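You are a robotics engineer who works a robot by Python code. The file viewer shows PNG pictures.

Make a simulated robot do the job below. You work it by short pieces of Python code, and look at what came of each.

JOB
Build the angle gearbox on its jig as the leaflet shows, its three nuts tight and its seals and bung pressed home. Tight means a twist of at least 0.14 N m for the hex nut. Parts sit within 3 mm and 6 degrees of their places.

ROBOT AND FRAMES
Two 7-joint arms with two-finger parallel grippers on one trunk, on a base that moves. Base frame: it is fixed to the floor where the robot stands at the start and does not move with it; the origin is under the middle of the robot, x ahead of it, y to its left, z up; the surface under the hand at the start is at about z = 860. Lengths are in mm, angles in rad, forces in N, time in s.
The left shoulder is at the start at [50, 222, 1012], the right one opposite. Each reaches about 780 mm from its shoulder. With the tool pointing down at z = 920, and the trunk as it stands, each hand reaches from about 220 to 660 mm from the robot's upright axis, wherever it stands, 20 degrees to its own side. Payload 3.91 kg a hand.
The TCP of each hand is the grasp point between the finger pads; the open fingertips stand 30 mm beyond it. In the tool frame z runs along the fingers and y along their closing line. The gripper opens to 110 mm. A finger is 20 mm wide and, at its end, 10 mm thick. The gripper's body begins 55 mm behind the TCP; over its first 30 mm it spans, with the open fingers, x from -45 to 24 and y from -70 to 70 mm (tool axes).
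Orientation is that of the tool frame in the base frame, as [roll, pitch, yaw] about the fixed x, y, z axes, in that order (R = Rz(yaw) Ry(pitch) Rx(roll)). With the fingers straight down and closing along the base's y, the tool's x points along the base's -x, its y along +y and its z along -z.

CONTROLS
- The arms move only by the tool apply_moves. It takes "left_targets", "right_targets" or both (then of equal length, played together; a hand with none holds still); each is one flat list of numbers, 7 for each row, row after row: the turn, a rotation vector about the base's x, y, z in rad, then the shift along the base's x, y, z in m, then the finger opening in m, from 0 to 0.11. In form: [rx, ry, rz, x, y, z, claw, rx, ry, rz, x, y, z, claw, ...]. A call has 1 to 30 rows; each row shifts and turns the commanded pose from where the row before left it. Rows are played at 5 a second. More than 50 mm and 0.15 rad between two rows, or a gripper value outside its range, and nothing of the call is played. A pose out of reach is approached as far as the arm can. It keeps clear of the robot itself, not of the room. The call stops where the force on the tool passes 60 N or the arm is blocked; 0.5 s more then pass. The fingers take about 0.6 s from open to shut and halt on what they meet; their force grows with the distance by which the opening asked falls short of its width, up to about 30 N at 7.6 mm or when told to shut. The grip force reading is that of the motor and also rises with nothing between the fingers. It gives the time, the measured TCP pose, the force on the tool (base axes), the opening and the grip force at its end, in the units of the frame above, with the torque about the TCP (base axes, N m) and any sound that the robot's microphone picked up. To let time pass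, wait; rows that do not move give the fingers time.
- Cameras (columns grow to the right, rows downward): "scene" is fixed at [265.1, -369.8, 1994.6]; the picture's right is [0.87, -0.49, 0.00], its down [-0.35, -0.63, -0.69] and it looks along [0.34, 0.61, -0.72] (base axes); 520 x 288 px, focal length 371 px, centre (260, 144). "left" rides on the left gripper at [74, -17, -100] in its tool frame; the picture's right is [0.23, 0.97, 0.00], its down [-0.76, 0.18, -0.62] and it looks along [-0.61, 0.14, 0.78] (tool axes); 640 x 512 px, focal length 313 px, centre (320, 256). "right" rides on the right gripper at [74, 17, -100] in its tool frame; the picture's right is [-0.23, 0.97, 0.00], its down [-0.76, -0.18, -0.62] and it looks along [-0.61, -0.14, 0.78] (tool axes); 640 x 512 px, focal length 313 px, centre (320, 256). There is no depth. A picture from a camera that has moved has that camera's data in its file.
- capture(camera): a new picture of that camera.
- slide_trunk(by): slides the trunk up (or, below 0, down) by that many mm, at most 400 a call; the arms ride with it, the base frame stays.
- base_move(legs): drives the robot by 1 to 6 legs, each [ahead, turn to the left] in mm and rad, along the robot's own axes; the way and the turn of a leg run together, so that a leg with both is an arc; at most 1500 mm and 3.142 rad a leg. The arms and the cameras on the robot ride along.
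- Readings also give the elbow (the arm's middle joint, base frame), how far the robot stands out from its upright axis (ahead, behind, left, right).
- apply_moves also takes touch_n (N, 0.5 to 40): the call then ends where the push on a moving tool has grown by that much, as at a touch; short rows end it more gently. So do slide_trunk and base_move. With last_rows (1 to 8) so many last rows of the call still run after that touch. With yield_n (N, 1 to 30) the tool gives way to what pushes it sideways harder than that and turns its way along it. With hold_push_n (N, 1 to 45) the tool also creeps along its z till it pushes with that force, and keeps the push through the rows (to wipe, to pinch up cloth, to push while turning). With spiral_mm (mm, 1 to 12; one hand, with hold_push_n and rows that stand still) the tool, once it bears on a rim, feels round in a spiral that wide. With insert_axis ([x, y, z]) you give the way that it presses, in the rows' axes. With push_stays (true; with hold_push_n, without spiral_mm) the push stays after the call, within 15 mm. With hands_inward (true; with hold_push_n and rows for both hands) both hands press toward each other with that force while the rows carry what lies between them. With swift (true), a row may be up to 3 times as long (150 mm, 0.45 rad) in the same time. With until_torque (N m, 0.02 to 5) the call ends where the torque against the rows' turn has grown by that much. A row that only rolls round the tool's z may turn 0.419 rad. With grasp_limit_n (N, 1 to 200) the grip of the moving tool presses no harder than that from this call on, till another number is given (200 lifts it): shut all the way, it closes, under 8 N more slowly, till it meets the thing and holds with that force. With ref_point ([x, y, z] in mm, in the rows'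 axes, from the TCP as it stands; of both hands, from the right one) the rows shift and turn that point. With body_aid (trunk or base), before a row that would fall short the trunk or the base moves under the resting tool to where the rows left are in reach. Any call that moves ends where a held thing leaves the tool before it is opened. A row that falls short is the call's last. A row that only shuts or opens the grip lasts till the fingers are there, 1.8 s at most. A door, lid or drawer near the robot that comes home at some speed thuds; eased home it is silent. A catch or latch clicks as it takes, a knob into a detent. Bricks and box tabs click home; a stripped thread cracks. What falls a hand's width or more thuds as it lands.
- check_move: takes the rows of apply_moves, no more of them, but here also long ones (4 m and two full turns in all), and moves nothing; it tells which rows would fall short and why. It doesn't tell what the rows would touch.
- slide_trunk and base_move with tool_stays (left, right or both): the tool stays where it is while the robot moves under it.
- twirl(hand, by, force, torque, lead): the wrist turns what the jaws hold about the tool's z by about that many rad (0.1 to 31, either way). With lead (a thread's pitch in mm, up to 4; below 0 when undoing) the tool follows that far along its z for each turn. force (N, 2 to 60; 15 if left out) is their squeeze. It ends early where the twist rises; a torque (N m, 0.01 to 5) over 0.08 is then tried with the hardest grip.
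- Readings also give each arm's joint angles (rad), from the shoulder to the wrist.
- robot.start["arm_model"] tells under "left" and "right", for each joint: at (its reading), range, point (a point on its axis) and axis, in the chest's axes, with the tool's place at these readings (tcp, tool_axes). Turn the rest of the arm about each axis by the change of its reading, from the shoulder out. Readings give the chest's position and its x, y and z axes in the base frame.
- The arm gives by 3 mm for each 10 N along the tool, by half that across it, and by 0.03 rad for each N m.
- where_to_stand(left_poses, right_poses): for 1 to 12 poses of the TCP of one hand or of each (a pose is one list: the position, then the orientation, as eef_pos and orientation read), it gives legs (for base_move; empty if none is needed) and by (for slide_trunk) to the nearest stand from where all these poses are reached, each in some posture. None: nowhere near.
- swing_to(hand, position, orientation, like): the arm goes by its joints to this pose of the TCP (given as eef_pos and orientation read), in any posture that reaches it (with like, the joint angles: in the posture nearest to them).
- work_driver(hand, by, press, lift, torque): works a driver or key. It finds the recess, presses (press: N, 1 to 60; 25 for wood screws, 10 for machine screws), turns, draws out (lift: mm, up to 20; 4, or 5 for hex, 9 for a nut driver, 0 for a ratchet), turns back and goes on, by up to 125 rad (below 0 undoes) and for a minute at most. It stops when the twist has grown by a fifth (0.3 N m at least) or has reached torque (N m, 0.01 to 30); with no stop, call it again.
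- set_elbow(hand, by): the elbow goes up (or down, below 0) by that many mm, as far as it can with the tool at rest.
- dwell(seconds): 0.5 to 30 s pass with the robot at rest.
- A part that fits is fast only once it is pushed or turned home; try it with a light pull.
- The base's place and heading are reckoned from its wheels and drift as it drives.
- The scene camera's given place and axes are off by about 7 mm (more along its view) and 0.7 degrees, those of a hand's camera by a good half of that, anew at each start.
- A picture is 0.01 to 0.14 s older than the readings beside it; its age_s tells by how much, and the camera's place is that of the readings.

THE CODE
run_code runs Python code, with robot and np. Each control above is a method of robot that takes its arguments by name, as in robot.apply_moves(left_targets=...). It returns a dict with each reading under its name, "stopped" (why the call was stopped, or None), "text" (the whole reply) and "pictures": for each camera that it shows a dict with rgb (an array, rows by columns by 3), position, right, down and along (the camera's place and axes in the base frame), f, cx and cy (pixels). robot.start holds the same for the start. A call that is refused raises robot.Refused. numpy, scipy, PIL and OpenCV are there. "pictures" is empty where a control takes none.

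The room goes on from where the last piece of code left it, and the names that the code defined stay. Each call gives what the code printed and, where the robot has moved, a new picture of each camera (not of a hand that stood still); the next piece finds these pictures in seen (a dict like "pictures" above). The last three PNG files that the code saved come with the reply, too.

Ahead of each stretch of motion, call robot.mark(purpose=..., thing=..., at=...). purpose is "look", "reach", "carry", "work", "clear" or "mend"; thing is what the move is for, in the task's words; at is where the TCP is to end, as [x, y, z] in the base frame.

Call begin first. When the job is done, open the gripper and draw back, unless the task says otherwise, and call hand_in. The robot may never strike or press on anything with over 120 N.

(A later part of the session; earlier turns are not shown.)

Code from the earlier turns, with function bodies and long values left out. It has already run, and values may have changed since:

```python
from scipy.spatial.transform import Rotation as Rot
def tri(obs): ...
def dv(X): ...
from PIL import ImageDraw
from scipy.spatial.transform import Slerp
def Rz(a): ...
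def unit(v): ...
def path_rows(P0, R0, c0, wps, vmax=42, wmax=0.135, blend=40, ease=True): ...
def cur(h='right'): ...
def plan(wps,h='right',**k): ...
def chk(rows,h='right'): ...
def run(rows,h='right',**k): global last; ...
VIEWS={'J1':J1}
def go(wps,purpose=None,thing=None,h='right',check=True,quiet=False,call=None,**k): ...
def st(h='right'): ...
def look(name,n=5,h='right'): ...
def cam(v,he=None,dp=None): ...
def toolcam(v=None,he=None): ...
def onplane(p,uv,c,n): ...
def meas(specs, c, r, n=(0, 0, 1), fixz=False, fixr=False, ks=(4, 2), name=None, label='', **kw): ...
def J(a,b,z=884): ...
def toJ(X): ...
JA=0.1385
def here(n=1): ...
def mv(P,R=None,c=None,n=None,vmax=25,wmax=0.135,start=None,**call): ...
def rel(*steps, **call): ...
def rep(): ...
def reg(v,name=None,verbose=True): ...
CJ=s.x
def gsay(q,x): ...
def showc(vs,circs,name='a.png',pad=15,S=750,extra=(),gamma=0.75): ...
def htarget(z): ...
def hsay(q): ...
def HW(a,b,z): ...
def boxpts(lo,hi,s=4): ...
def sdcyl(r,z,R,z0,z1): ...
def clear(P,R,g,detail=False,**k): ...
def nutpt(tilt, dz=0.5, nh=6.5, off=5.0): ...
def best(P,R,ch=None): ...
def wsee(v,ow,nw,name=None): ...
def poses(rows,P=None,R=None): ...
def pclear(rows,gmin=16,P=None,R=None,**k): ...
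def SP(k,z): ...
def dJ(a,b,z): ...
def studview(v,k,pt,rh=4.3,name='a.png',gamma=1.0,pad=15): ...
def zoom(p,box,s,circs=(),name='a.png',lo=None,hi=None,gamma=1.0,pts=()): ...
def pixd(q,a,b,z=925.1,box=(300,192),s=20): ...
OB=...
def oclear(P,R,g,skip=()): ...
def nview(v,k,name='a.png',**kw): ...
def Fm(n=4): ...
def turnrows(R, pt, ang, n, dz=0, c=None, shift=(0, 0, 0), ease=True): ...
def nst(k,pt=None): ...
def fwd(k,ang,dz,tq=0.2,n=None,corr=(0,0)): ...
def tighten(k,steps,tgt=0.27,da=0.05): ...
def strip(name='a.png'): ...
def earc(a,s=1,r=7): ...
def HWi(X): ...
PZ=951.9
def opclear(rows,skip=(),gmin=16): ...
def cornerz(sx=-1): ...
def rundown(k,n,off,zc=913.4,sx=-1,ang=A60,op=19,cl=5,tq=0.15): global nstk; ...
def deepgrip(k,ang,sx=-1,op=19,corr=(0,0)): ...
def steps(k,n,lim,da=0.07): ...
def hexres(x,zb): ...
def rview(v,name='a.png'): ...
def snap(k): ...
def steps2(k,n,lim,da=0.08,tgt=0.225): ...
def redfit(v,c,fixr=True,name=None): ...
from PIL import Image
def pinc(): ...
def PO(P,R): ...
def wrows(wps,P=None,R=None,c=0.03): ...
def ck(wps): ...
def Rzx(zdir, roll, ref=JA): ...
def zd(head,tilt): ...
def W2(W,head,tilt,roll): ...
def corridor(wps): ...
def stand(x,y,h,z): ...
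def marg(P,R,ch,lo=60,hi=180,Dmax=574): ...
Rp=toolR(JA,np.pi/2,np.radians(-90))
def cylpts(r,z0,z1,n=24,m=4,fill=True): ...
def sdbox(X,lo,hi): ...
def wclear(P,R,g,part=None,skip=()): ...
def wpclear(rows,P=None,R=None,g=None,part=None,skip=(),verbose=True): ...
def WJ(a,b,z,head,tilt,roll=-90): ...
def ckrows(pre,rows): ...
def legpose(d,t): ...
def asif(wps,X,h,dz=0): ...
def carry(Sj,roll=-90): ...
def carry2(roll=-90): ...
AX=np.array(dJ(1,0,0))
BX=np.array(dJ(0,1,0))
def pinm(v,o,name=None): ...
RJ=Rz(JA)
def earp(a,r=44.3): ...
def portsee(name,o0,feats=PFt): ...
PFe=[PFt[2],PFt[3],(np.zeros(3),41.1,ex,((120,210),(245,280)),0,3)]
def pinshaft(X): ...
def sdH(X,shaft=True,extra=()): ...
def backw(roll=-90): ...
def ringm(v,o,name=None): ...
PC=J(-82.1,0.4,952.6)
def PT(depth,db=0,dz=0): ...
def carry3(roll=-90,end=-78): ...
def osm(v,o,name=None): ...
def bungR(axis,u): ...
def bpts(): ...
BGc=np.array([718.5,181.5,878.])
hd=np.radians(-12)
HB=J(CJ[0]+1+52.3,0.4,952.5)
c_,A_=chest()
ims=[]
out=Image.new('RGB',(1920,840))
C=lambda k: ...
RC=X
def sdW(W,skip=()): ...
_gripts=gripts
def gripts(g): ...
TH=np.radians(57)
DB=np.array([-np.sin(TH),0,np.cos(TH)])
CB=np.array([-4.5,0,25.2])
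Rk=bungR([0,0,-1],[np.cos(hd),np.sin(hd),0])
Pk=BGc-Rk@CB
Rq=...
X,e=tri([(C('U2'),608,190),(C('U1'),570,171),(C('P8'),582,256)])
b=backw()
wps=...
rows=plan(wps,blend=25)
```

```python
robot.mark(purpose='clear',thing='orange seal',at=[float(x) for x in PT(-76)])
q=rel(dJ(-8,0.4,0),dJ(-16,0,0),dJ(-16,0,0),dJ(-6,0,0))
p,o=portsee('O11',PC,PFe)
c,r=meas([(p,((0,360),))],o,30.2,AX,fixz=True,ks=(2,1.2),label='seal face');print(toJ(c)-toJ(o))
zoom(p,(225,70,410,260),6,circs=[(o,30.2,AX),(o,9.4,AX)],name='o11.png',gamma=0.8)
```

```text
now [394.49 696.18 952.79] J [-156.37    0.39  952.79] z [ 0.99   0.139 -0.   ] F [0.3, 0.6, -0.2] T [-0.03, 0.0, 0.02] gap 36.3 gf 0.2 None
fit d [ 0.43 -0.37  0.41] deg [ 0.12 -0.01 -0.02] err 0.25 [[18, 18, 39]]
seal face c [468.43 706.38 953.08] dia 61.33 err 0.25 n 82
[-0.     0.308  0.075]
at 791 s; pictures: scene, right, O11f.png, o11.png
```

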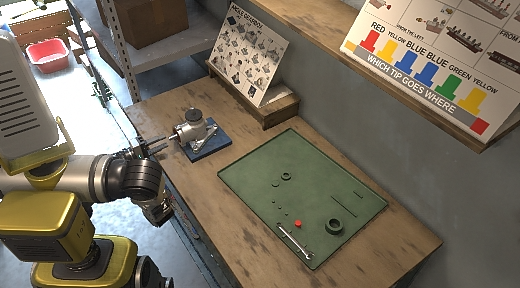

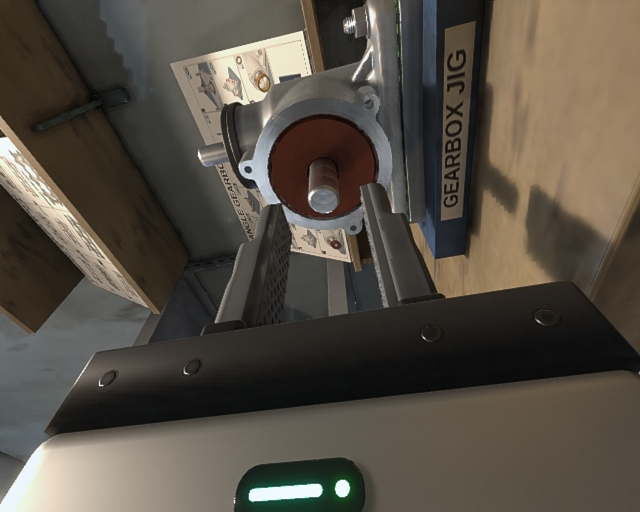

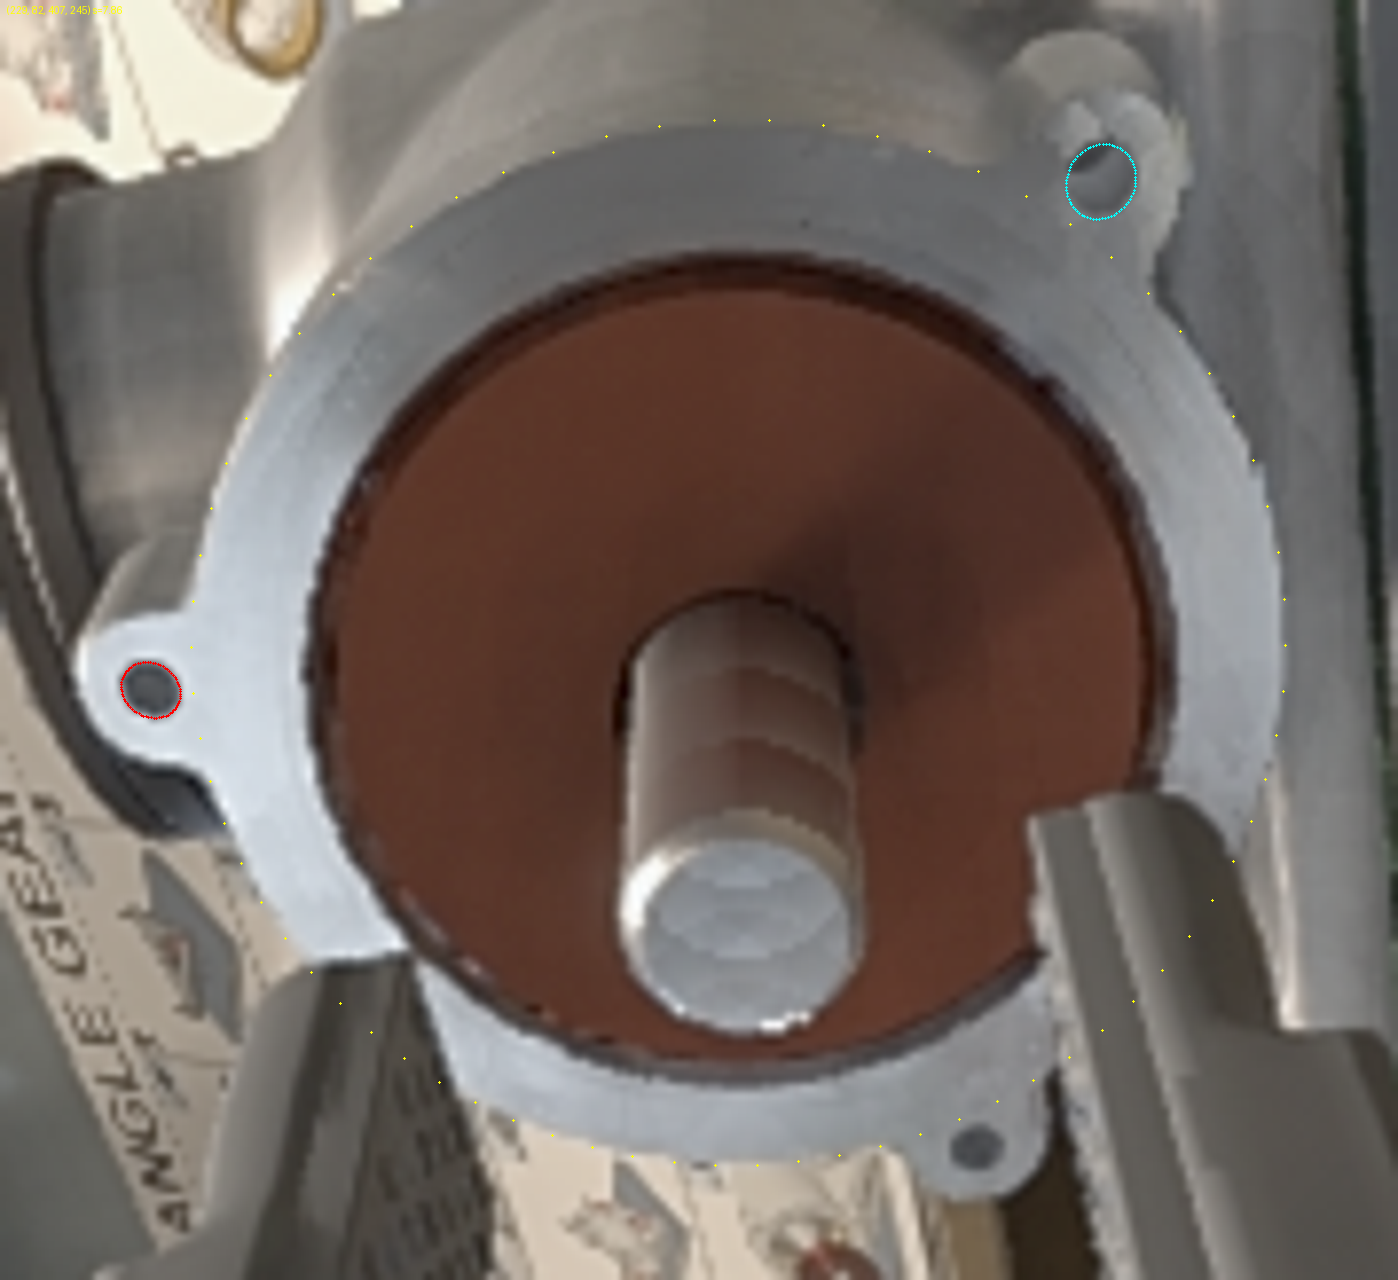

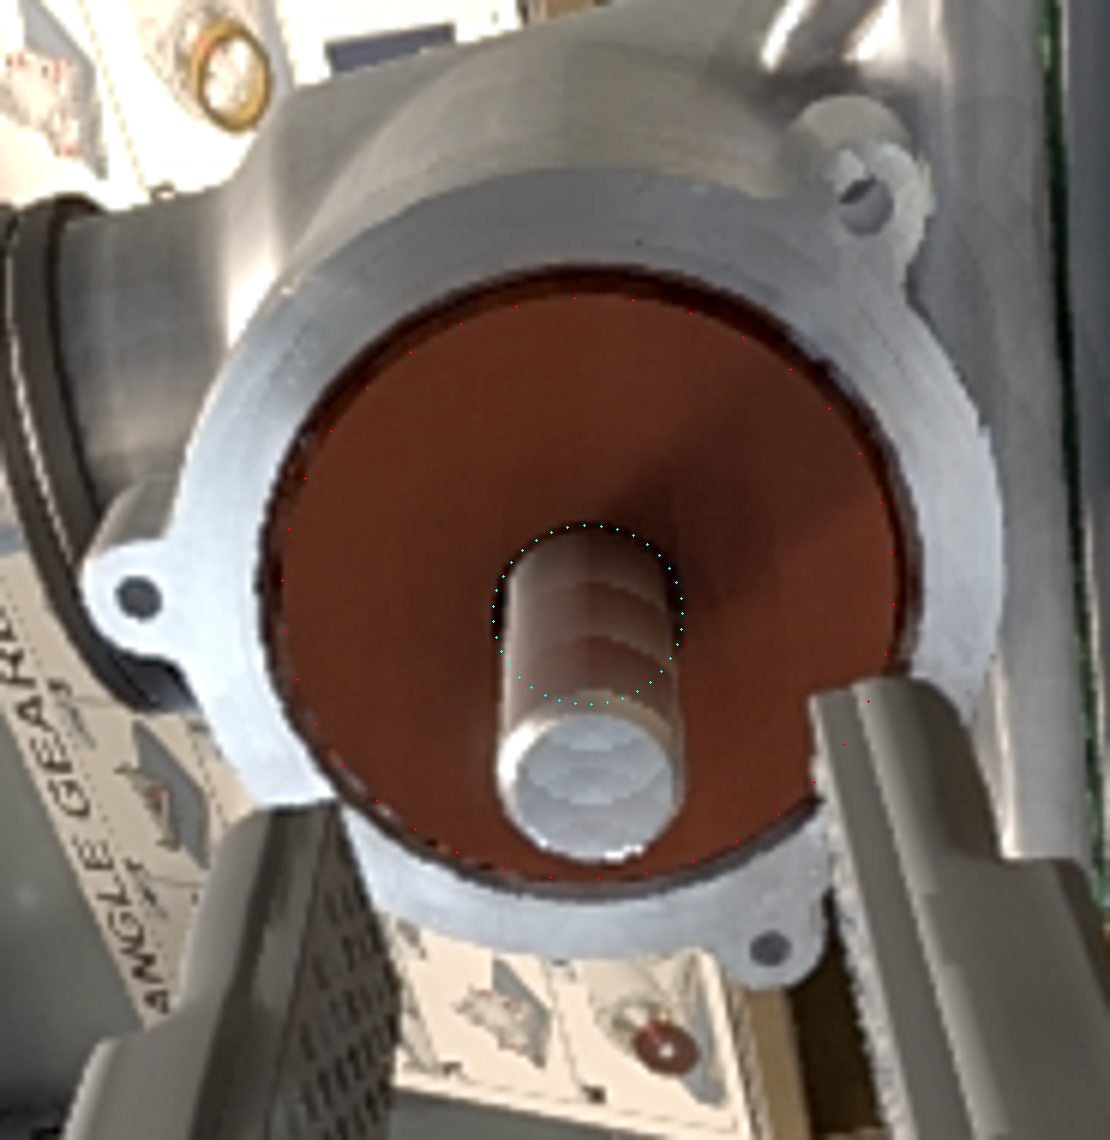

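```python
b=backw()
wps=[(b[0][0],b[0][1],34),(b[1][0],b[1][1],32),WJ(-235,-190,1030,2,77,-100)+(32,),WJ(-95,-300,1060,-8,65,-140)+(32,),(Pk+[-12,12,55],Rk,32),(Pk+[0,0,24],Rk,32)]
rows=plan(wps,blend=30);wpclear(rows)
robot.mark(purpose='reach',thing='red bung',at=[float(x) for x in Pk])
go(wps,blend=30)
look('Z1');p=cam('Z1');print(p['P'],(p['R']@DB).round(4))
c,r=meas([(p,((0,360),))],[718.5,181.5,884.5],9.4,fixz=True,ks=(4,2,1.2),pol=-1,ch=[0.4,0.4,0.2],label='top flat',minm=1.5,name='z1.png')
c2,r2=meas([(p,((0,360),))],[718.5,181.5,883.],10.8,fixz=True,ks=(4,2,1.2),pol=-1,ch=[1,-1,0],label='outline',minm=1.5,name='z1b.png')
```

```text
{'fing': (6.5, 19), 'body': (51.7, 19), 'wrist': (90.2, 19), 'cam': (91.7, 0), 'D': (264, 455)}
20 rows: every row is in reach
stop: None t 795.6 P [697.6, 185.3, 919.1] z [ 0.82  -0.17  -0.546] y [-0.206 -0.978 -0.005] F [0.2, -0.2, 0.0] T [0.0, 0.01, 0.01] gap 33.7 gf 0.0 
   q [-0.948, 0.417, 0.822, 2.059, -0.045, -0.939, -1.923] elb [309.4, 57.3, 1061.3] chest z 1227.6
   > right joints allow a turn about the tool's z of: [6.283, -1.396]
[697.762 185.999 918.94 ] [-0.     0.006 -1.   ]
top flat c [717.58 183.69 884.5 ] dia 19.29 err 0.09 n 83
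outline c [717.82 183.56 883.  ] dia 21.71 err 0.2 n 90
at 796 s; pictures: scene, right, z1.png, z1b.png
```

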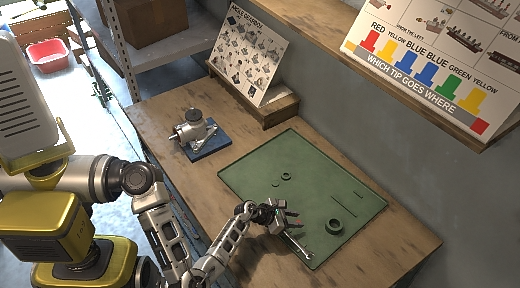

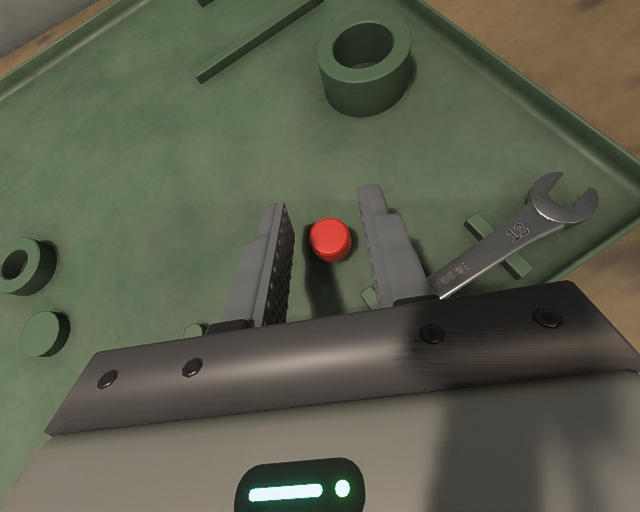

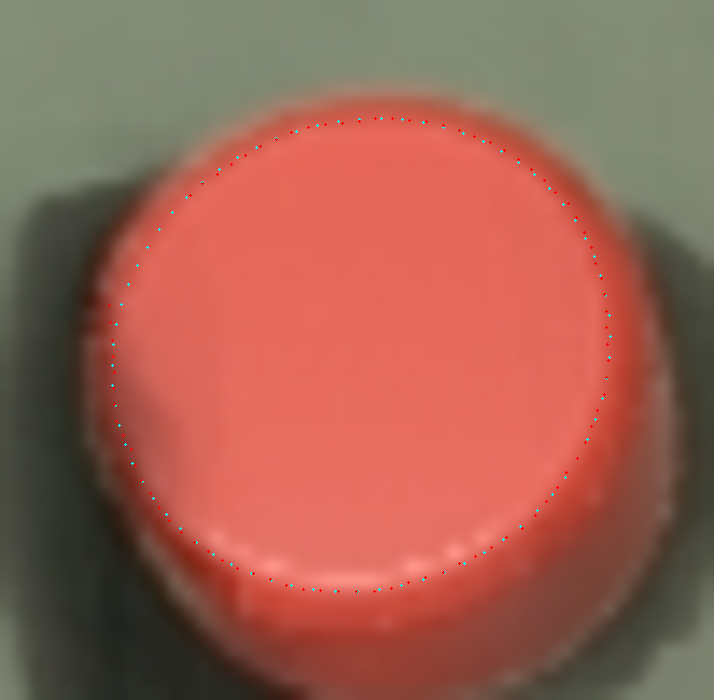

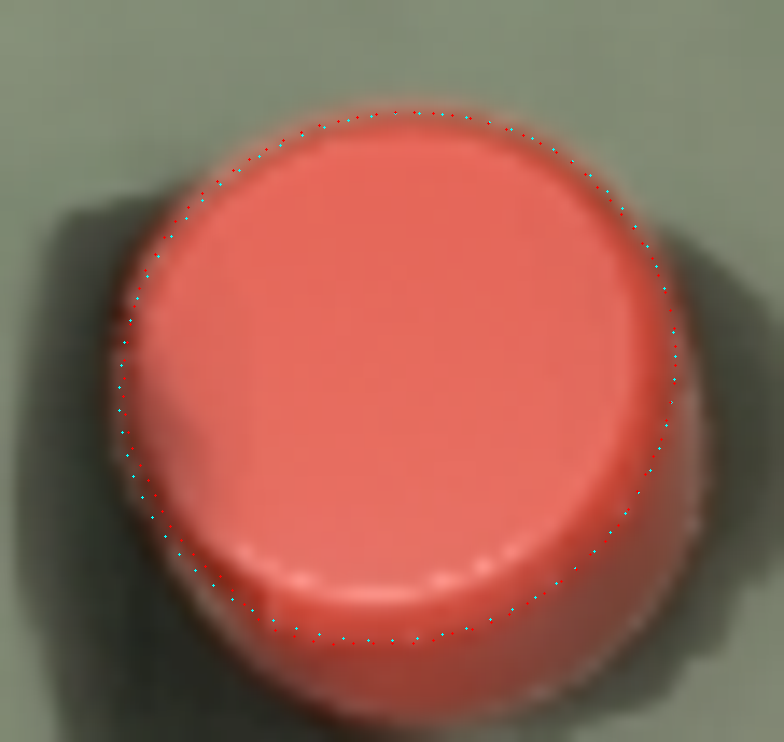

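```python
BGc=np.array([717.5,183.6,878.]);Pk=BGc-Rk@CB
q=mv(Pk,Rk,32,vmax=12,touch_n=4)
look('Z2');p=cam('Z2')
c,r=meas([(p,((0,360),))],[717.5,183.6,884.5],9.6,fixz=True,ks=(4,2,1.2),pol=-1,ch=[0.4,0.4,0.2],label='top flat',minm=1.5)
cc,rr=meas([('Z1',((0,360),)),('Z2',((0,360),))],c,9.6,ks=(2,1.2),pol=-1,ch=[0.4,0.4,0.2],label='two views',minm=1.5)
print('centre in tool',(p['R'].T@(c-[0,0,6.5]-p['P'])).round(2),(p['R']@DB).round(4))
zoom(p,(270,170,390,290),9,circs=[(c,9.6,(0,0,1)),(c-[0,0,13],10.8,(0,0,1))],pts=[p['P']+p['R']@[x,y,30] for x in np.linspace(-10,10,11) for y in (-16.3,16.3)],name='z2.png',gamma=0.8)
```

```text
now [701.5  187.18 895.07] J [  77.44 -546.12  895.07] z [ 0.818 -0.177 -0.547] F [-0.8, -0.6, -0.3] T [-0.01, 0.02, 0.02] gap 33.7 None
top flat c [719.33 183.33 884.5 ] dia 19.3 err 0.1 n 85
two views c [717.59 183.3  888.11] dia 18.79 err 0.12 n 137
centre in tool [-4.3  -0.02 24.61] [-0.004 -0.003 -1.   ]
at 797 s; pictures: scene, right, z2.png
```

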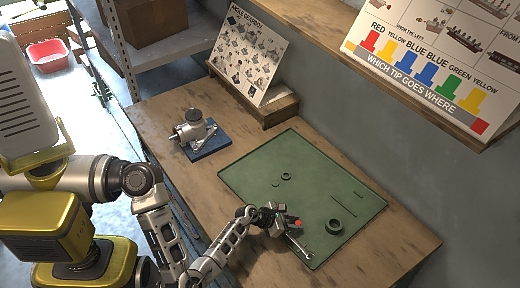

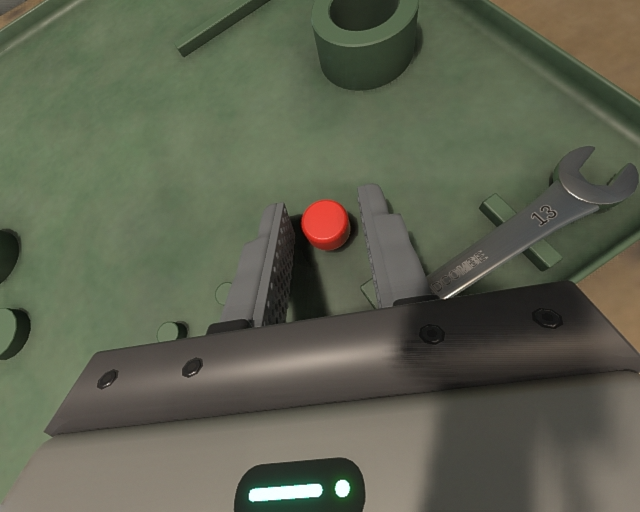

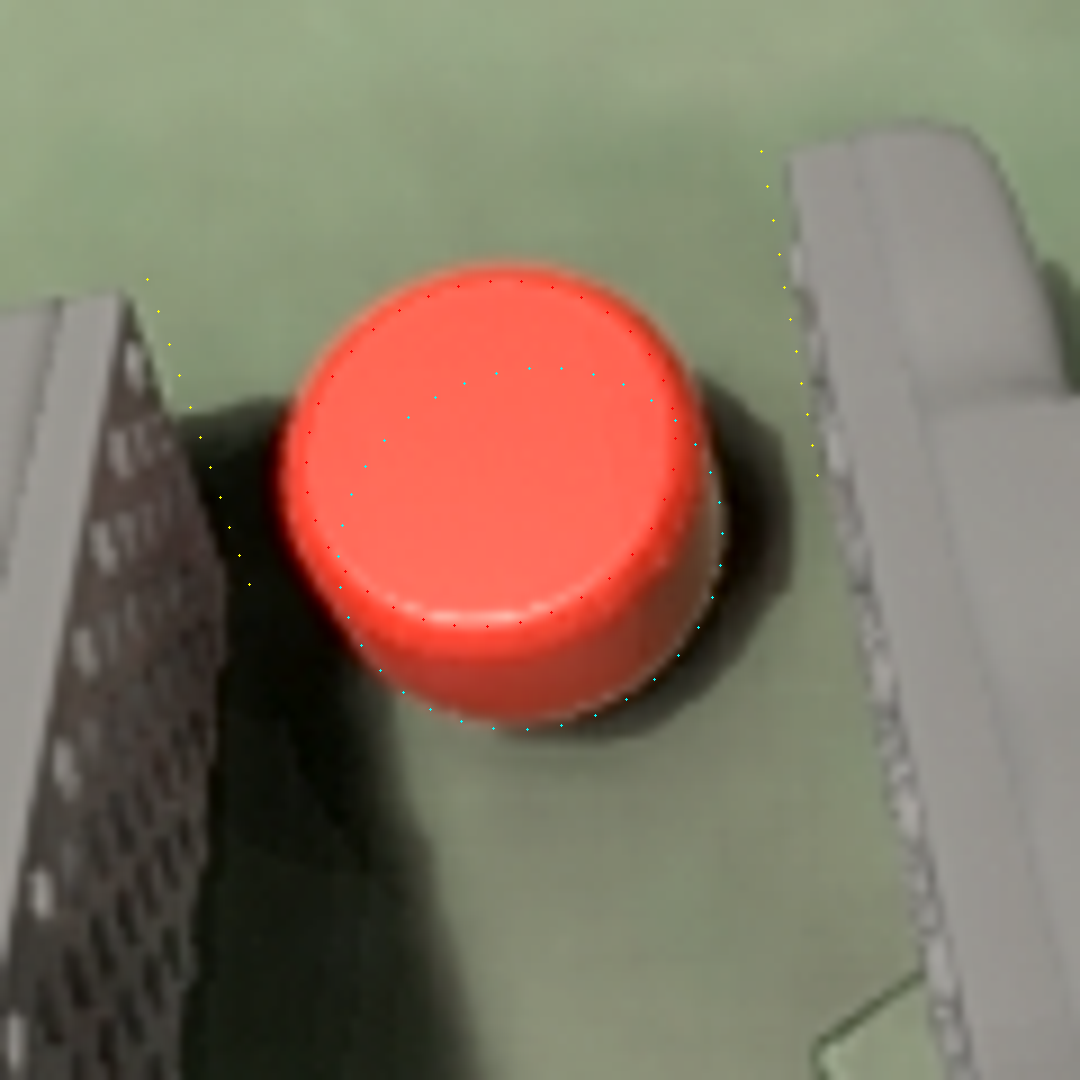

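```python
q=rel((0,0,1.3,27),(0,0,0,0),(0,0,0,0),grasp_limit_n=24)
def bungm(v,o,name=None):
    tc=toolcam(v)
    c,_=meas([(tc,((0,360),))],np.array(o),9.65,DB,fixr=True,ks=(3,2,1.2),pol=-1,ch=[0.4,0.4,0.2],label='bung top in tool',minm=1.5,name=name);return c
look('Z3');ot=bungm('Z3',CB-6.5*DB)
print('centre',(ot+6.5*DB).round(2),'corner s',((np.array([-10,0,30])-ot)@DB).round(2))
robot.mark(purpose='carry',thing='red bung',at=[float(x) for x in HB+AX*6.5-Rq@CB])
q=rel((0,0,3),(0,0,8),(0,0,14),(0,0,14),(0,0,6))
look('Z4');ot=bungm('Z4',ot)
tc=toolcam('Z4')
zoom(tc,(280,180,380,280),10,circs=[(ot,9.65,DB),(ot+DB*12.6,10.8,DB)],name='z4.png',gamma=0.8)
```

```text
now [700.69 188.09 897.62] J [  76.76 -545.11  897.62] z [ 0.818 -0.176 -0.548] F [-0.3, -0.3, 0.3] T [-0.01, 0.03, 0.03] gap 20.5 gf 23.6 None
bung top in tool c [-0.62 -0.33 22.29] dia 19.3 err 0.19 n 90
centre [-6.07 -0.33 25.83] corner s 12.07
  now [700.27 187.41 941.93] J [  76.24 -545.73  941.93] z [ 0.818 -0.177 -0.547] F [-0.3, 0.1, 0.0] T [0.03, 0.01, -0.03] gap 20.5 gf 23.1 None
bung top in tool c [-0.65 -0.32 22.27] dia 19.3 err 0.19 n 90
at 800 s; pictures: scene, right, z4.png
```

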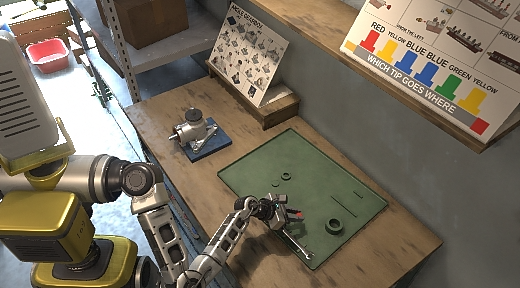

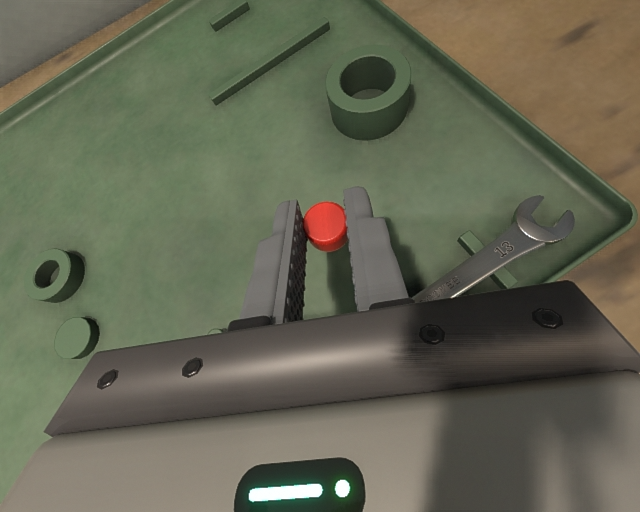

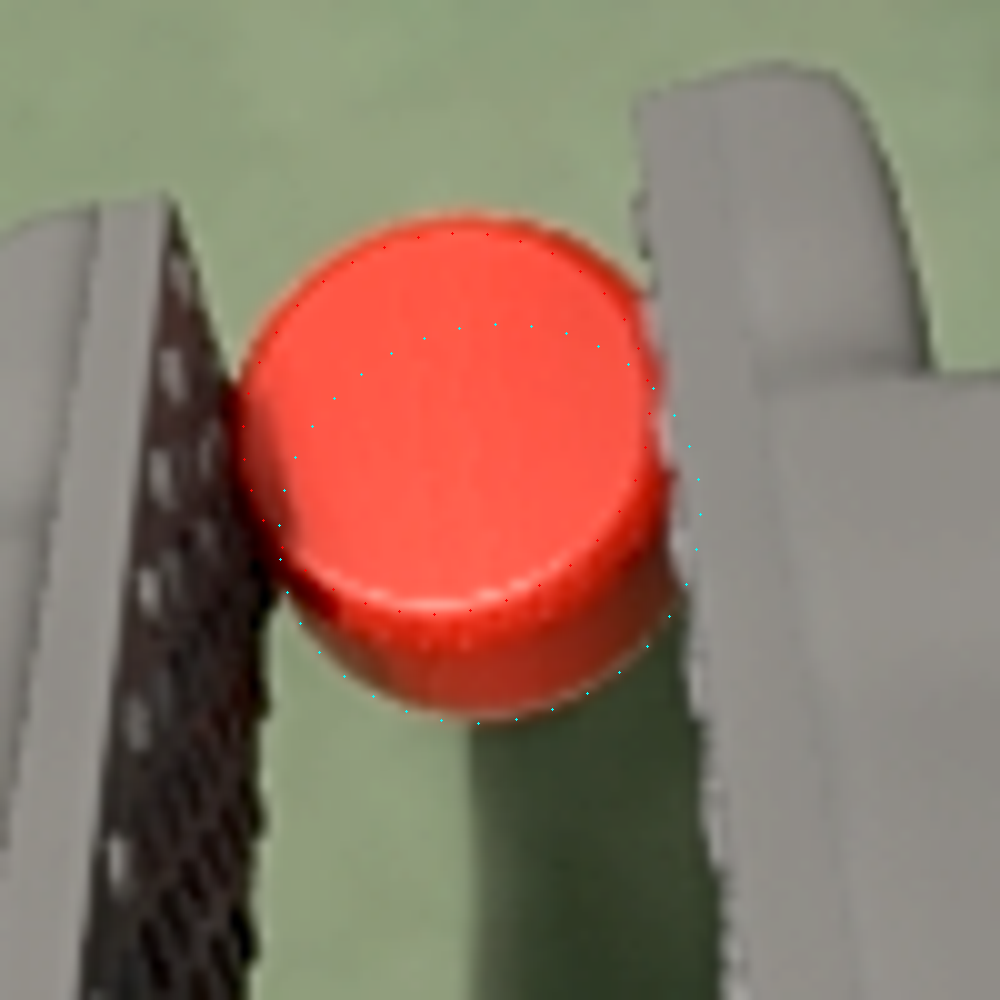

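```python
r=robot.base_move(legs=[[65,0]]);last=r;st()
print([l for l in r['text'].split('\n') if l.startswith(('robot x','chest p'))])
del OB['bung']
ot=np.array([-0.65,0,22.3]);CB=ot+6.5*DB;BUNGP=bpts()
el=35;u=BX*np.cos(np.radians(el))-np.array([0,0,1.])*np.sin(np.radians(el));Rq=bungR(-AX,u)
def Pb(back,db=0,dz=0): return HB+AX*(6.5+back)+dJ(0,db,dz)-Rq@CB
P0,R0_=cur()
sl=Slerp([0,1],Rot.from_matrix([R0_,Rq]));print('turn',np.degrees(Rot.from_matrix(Rq@R0_.T).magnitude()))
def WS(a,b,z,t): R=sl(t).as_matrix();return (J(a,b,z)+190*R[:,2],R,None)
W0=toJ(P0-190*R0_[:,2]);W1=toJ(Pb(16)-190*Rq[:,2]);print(W0.round(),W1.round())
wps=[WS(60,-390,1110,0.3),WS(150,-290,1120,0.7),(Pb(18,-50,40),Rq,None),(Pb(17),Rq,None)]
for w in wps: print(toJ(w[0]).round(),w[1][:,2].round(2))
rows=plan(wps,vmax=36,wmax=0.125,blend=30);wpclear(rows,g=21,part=BUNGP);chk(rows);corridor([w[:2] for w in wps])
```

```text
stop: None t 801.0 P [733.0, 242.8, 941.9] z [ 0.818 -0.176 -0.548] y [-0.208 -0.978  0.004] F [1.0, 0.5, -0.8] T [-0.01, -0.04, -0.01] gap 20.5 gf 23.3 
   q [-0.873, 0.367, 0.908, 2.11, 0.033, -1.0, -2.103] elb [329.9, 124.8, 1040.1] chest z 1226.1
['robot x, y, heading: [100.8, 421.2, 1.073]', 'chest position: [99.9, 421.5, 1226.1]']
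turn 111.59922159170699
[ -33. -441. 1046.] [ 199. -145. 1054.]
[ 160. -364.  951.] [ 0.5   0.21 -0.84]
[ 134. -179.  966.] [-0.16  0.57 -0.81]
[  98.  -65. 1003.] [-0.63  0.61 -0.48]
[ 97. -15. 963.] [-0.63  0.61 -0.48]
{'fing': (3.2, 18), 'body': (38.8, 18), 'wrist': (60.9, 18), 'cam': (9.1, 18), 'part': (9.3, 18), 'D': (325, 538)}
19 rows: every row is in reach
[758. 379. 951.] z [ 0.5   0.21 -0.84] sw [-180, -180, -170, -170, -160, -160, -150, -140, -130, -120, -110, -100, -90, -80, -70, -60, -50, -40, -30, -20, 10, 20, 30, 40, 50, 50, 60, 60, 70, 70, 80, 80, 90, 100, 110, 120, 130, 140, 150, 160, 170, 170]
[707. 558. 966.] z [-0.16  0.57 -0.81] sw [-180, -160, -150, -140, -130, -120, -110, -100, -90, 10, 20, 30, 40, 50, 60, 70, 80, 90, 100, 110, 120, 160, 170]
[ 655.  667. 1003.] z [-0.63  0.61 -0.48] sw [-140, -130, 20, 30, 40, 50, 60, 70, 80, 90]
[647. 716. 963.] z [-0.63  0.61 -0.48] sw [-140, -130, -120, -110, 0, 10, 20, 30, 40, 50, 60, 70, 80, 90]
at 801 s; pictures: scene, right, left
```

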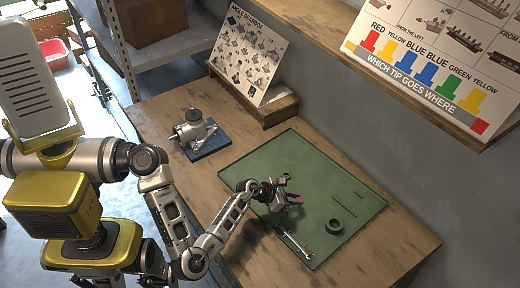

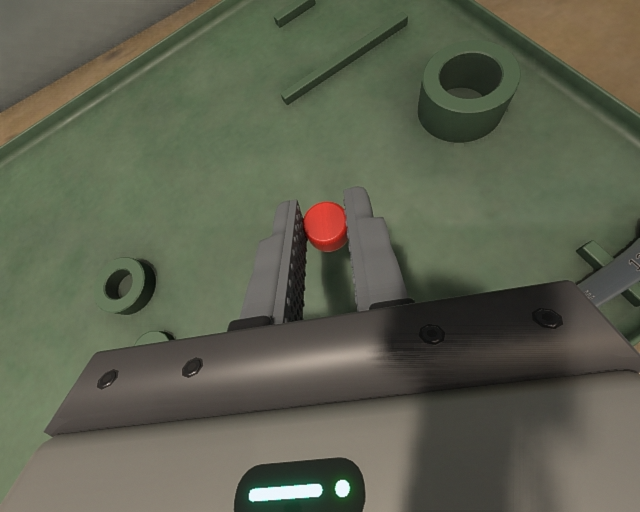

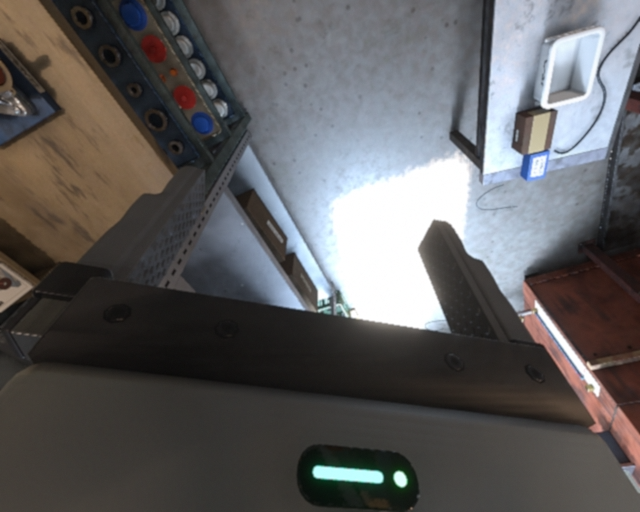

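```python
wps=[WS(60,-390,1110,0.3),WS(150,-290,1120,0.7),(Pb(18,-55,45),Rq,None),(Pb(17,-30,23),Rq,None)]
rows=plan(wps,vmax=36,wmax=0.125,blend=30);wpclear(rows,g=21,part=BUNGP)
go(wps,vmax=36,wmax=0.125,blend=30)
look('Z5');p=cam('Z5');print(toJ(p['P']).round(2),(RJ.T@p['R']@DB).round(4))
showc([p],[(HB,10.3,AX),(HB,7.4,AX),(HB-AX*4,16,AX)],'z5.png',S=1100,pad=20,gamma=0.9)
```

```text
{'fing': (30.5, 17), 'body': (67.5, 17), 'wrist': (79.3, 17), 'cam': (16.5, 17), 'part': (19.8, 17), 'D': (325, 522)}
18 rows: every row is in reach
stop: None t 805.0 P [650.3, 686.6, 987.0] z [-0.633  0.603 -0.485] y [ 0.08  -0.573 -0.816] F [-0.6, 0.2, -0.7] T [0.02, -0.02, 0.02] gap 20.5 gf 24.2 
   q [0.552, 0.812, -0.162, 1.108, 1.838, -1.593, -2.658] elb [570.9, 367.7, 1061.2] chest z 1226.3
   > right joints allow a turn about the tool's z of: [5.76, -0.349]
[ 95.02 -43.66 986.5 ] [-1.     0.002  0.001]
at 805 s; pictures: scene, right, z5.png
```

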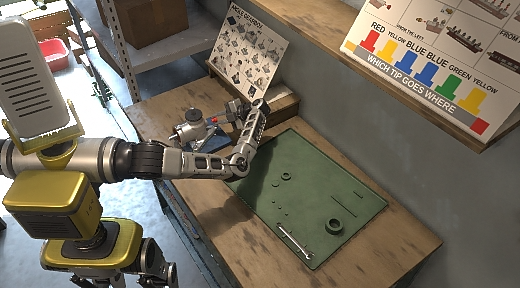

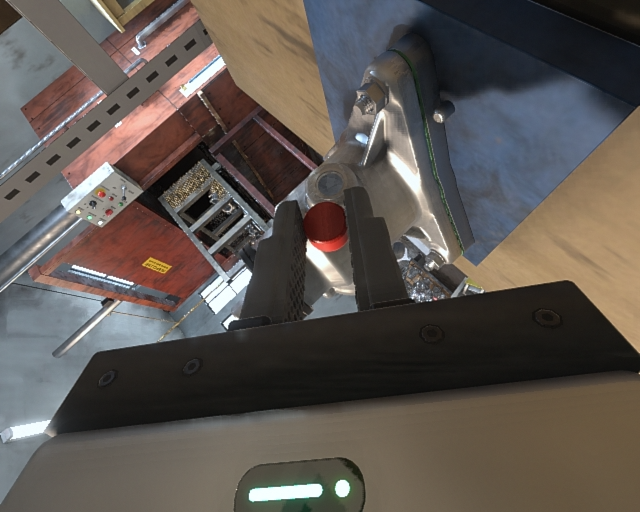

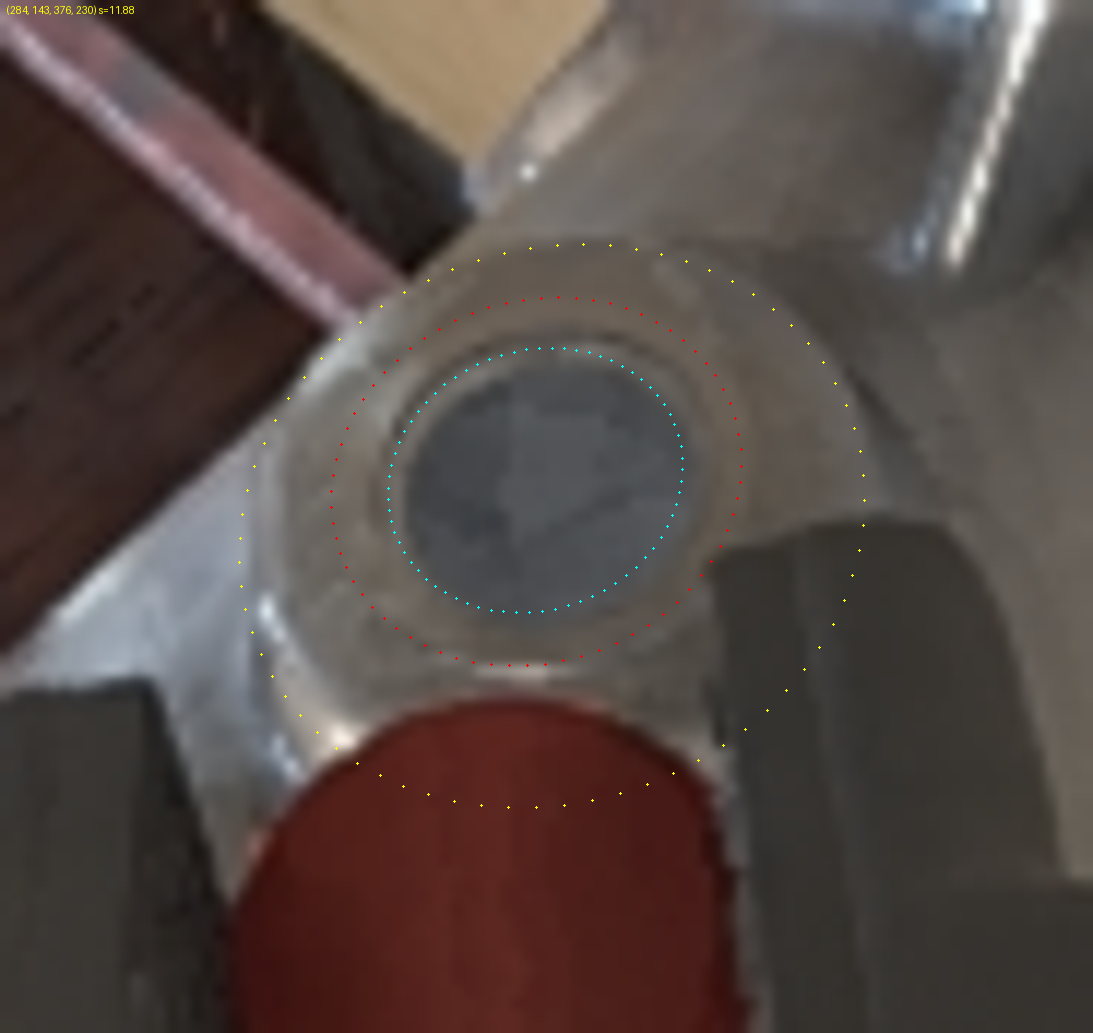

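```python
p=cam('Z5')
h1,r1=meas([(p,((0,360),))],HB-AX*1.0,7.2,AX,fixz=True,ks=(2,1.2),ch=[1,0,-1],pol=1,label='hole',minm=0.8,name='z5h.png')
print(toJ(h1).round(2),toJ(HB).round(2))
v=dict(VIEWS['Z5']);pr=reg(v)
h2,r2=meas([(pr,((0,360),))],J(CJ[0]+51.3,0.4,952),7.2,AX,fixz=True,ks=(2.5,1.2),ch=[1,0,-1],pol=1,label='hole, jig frame',minm=0.8);print(toJ(h2).round(2))
zoom(p,(330,40,460,140),8,circs=[(J(88.7,0.6,925.1),3.2,(0,0,1)),(J(88.7,0.6,912),8,(0,0,1))],name='z5s.png',gamma=0.7)
```

```text
hole c [602.08 724.45 952.26] dia 14.73 err 0.11 n 90
[ 53.14  -0.28 952.26] [ 54.14   0.4  952.5 ]
reg [5, 40, 58] d [ 0.89 -0.19 -0.14] [ 0.6 -0.3 -4.1] bias 0.33 cost 5.5 TCP in J [ 95.87 -43.97 986.35] z [-0.541  0.688 -0.485]
hole, jig frame c [600.95 725.3  951.53] dia 14.94 err 0.12 n 90
[ 52.14   0.73 951.53]
at 805 s; pictures: z5h.png, z5s.png
```

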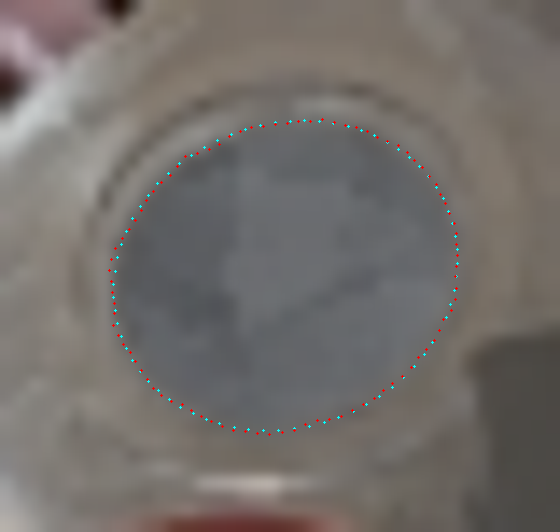

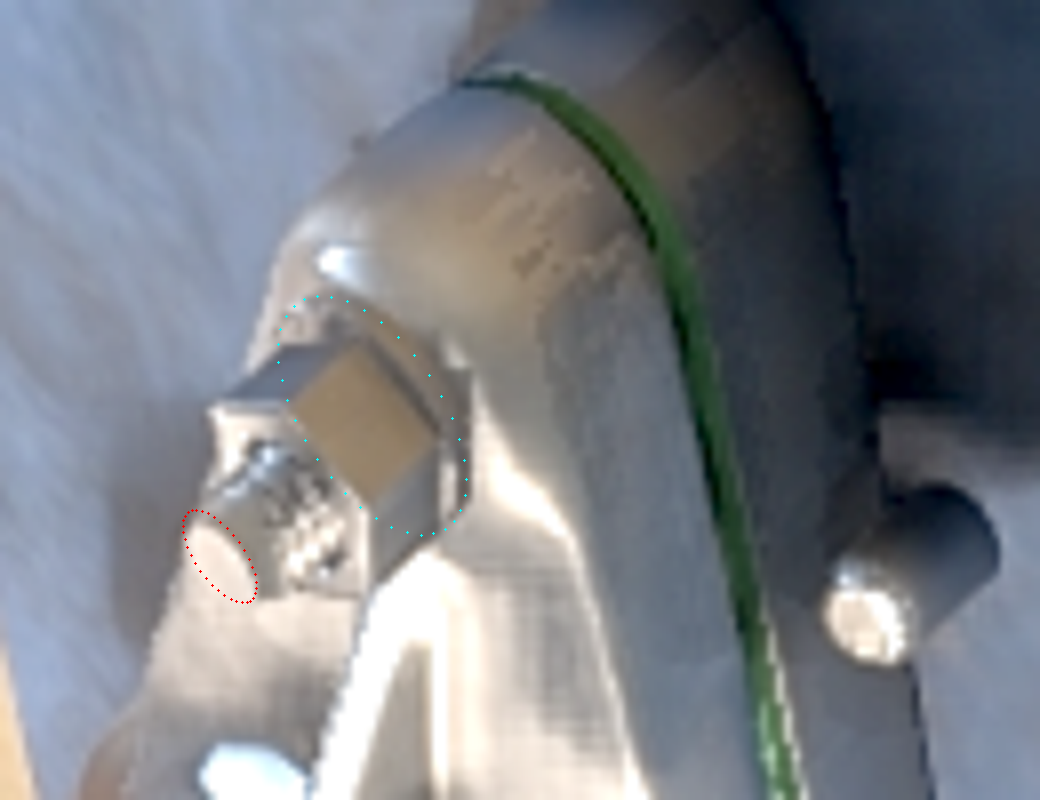

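```python
HB=J(53.1,0.1,952.0)
rows=plan([(Pb(13,-8,6),Rq,None),(Pb(11.5),Rq,None)],vmax=14,blend=6);wpclear(rows,g=21,part=BUNGP)
q=here();rows=path_rows(q['P'],q['R'],0,[(Pb(13,-8,6),Rq,None),(Pb(11.5),Rq,None)],vmax=14,blend=6)
run(rows,touch_n=4);q=rep()
look('Z6');p=cam('Z6');print((RJ.T@p['R']@DB).round(4),'stem tip',(toJ(p['P']+p['R']@(ot+21*DB))-toJ(HB)).round(2))
ot2=bungm('Z6',ot)
zoom(p,(280,180,380,280),11,circs=[(HB,10.3,AX),(HB-AX,7.4,AX),(HB-AX*4,16,AX),(p['P']+p['R']@(ot+12.6*DB),10.8,AX)],name='z6.png',gamma=0.7)
```

```text
{'fing': (3.7, 3), 'body': (35.6, 3), 'wrist': (65.0, 3), 'cam': (15.2, 3), 'part': (2.8, 3), 'D': (522, 533)}
  now [641.09 716.18 962.78] J [ 90.63 -13.86 962.78] z [-0.63   0.608 -0.483] F [0.5, 0.0, -0.2] T [-0.02, 0.01, -0.01] gap 20.5 gf 24.4 None
[-1.     0.002 -0.006] stem tip [3.94 1.17 0.08]
bung top in tool c [-3.74 -0.78 27.69] dia 19.3 err 0.31 n 85
at 807 s; pictures: scene, right, z6.png
```

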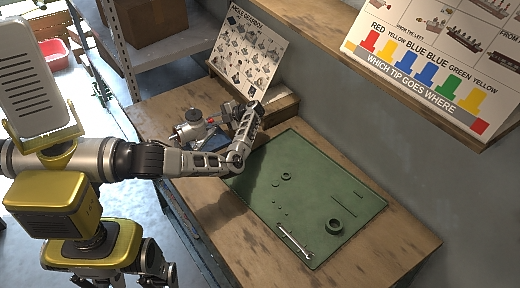

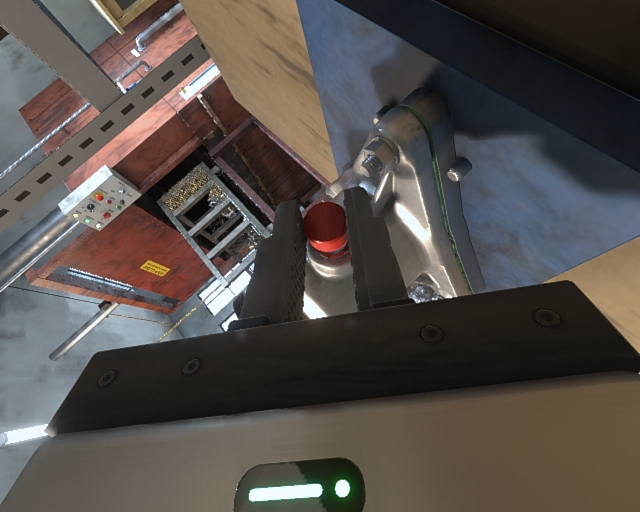

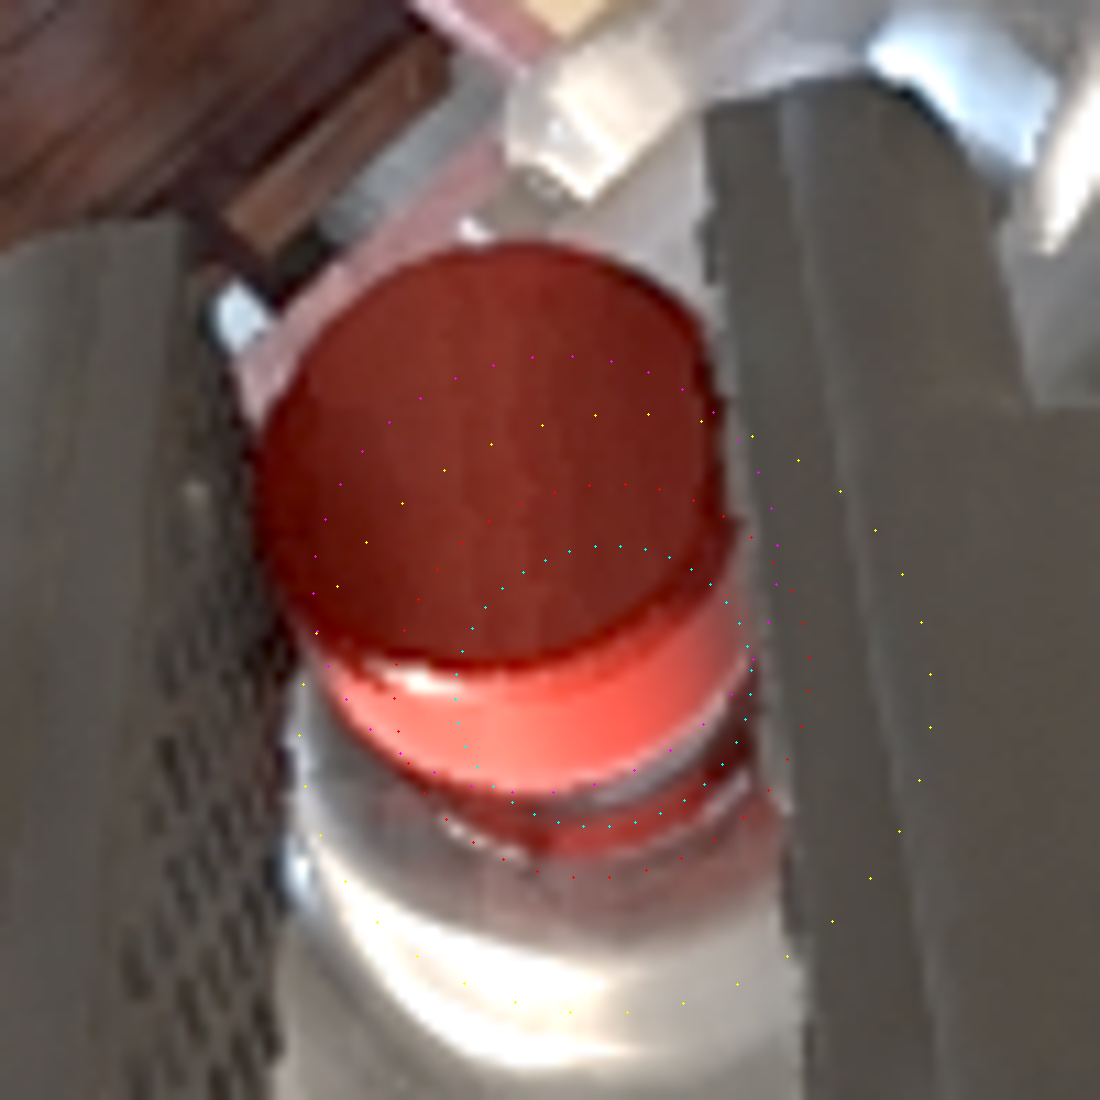

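```python
v=dict(VIEWS['Z6']);pr=reg(v)
tip=pr['P']+pr['R']@(ot+21*DB)
print('tip - hole (jig frame)',(toJ(tip)-toJ(h2)).round(2))
Hc=h2+AX
zoom(pr,(280,180,380,280),11,circs=[(Hc,10.3,AX),(Hc-AX,7.4,AX),(Hc-AX*2,14.2,AX),(Hc,8.4,AX)],name='z6b.png',gamma=0.7)
pr5=reg(dict(VIEWS['Z5']))
zoom(pr5,(290,140,375,225),12,circs=[(Hc,10.3,AX),(Hc-AX,7.4,AX),(Hc-AX*2,14.2,AX),(Hc,8.4,AX)],name='z5b.png',gamma=0.7)
```

```text
reg [50, 22] d [ 0.09 -1.34 -0.44] [-1.   1.2 -1.5] bias 0.29 cost 8.4 TCP in J [ 90.53 -15.19 962.35] z [-0.54   0.69  -0.483]
tip - hole (jig frame) [ 4.81 -0.75  0.15]
reg [5, 40, 58] d [ 0.89 -0.19 -0.14] [ 0.6 -0.3 -4.1] bias 0.33 cost 5.5 TCP in J [ 95.87 -43.97 986.35] z [-0.541  0.688 -0.485]
at 807 s; pictures: z6b.png, z5b.png
```

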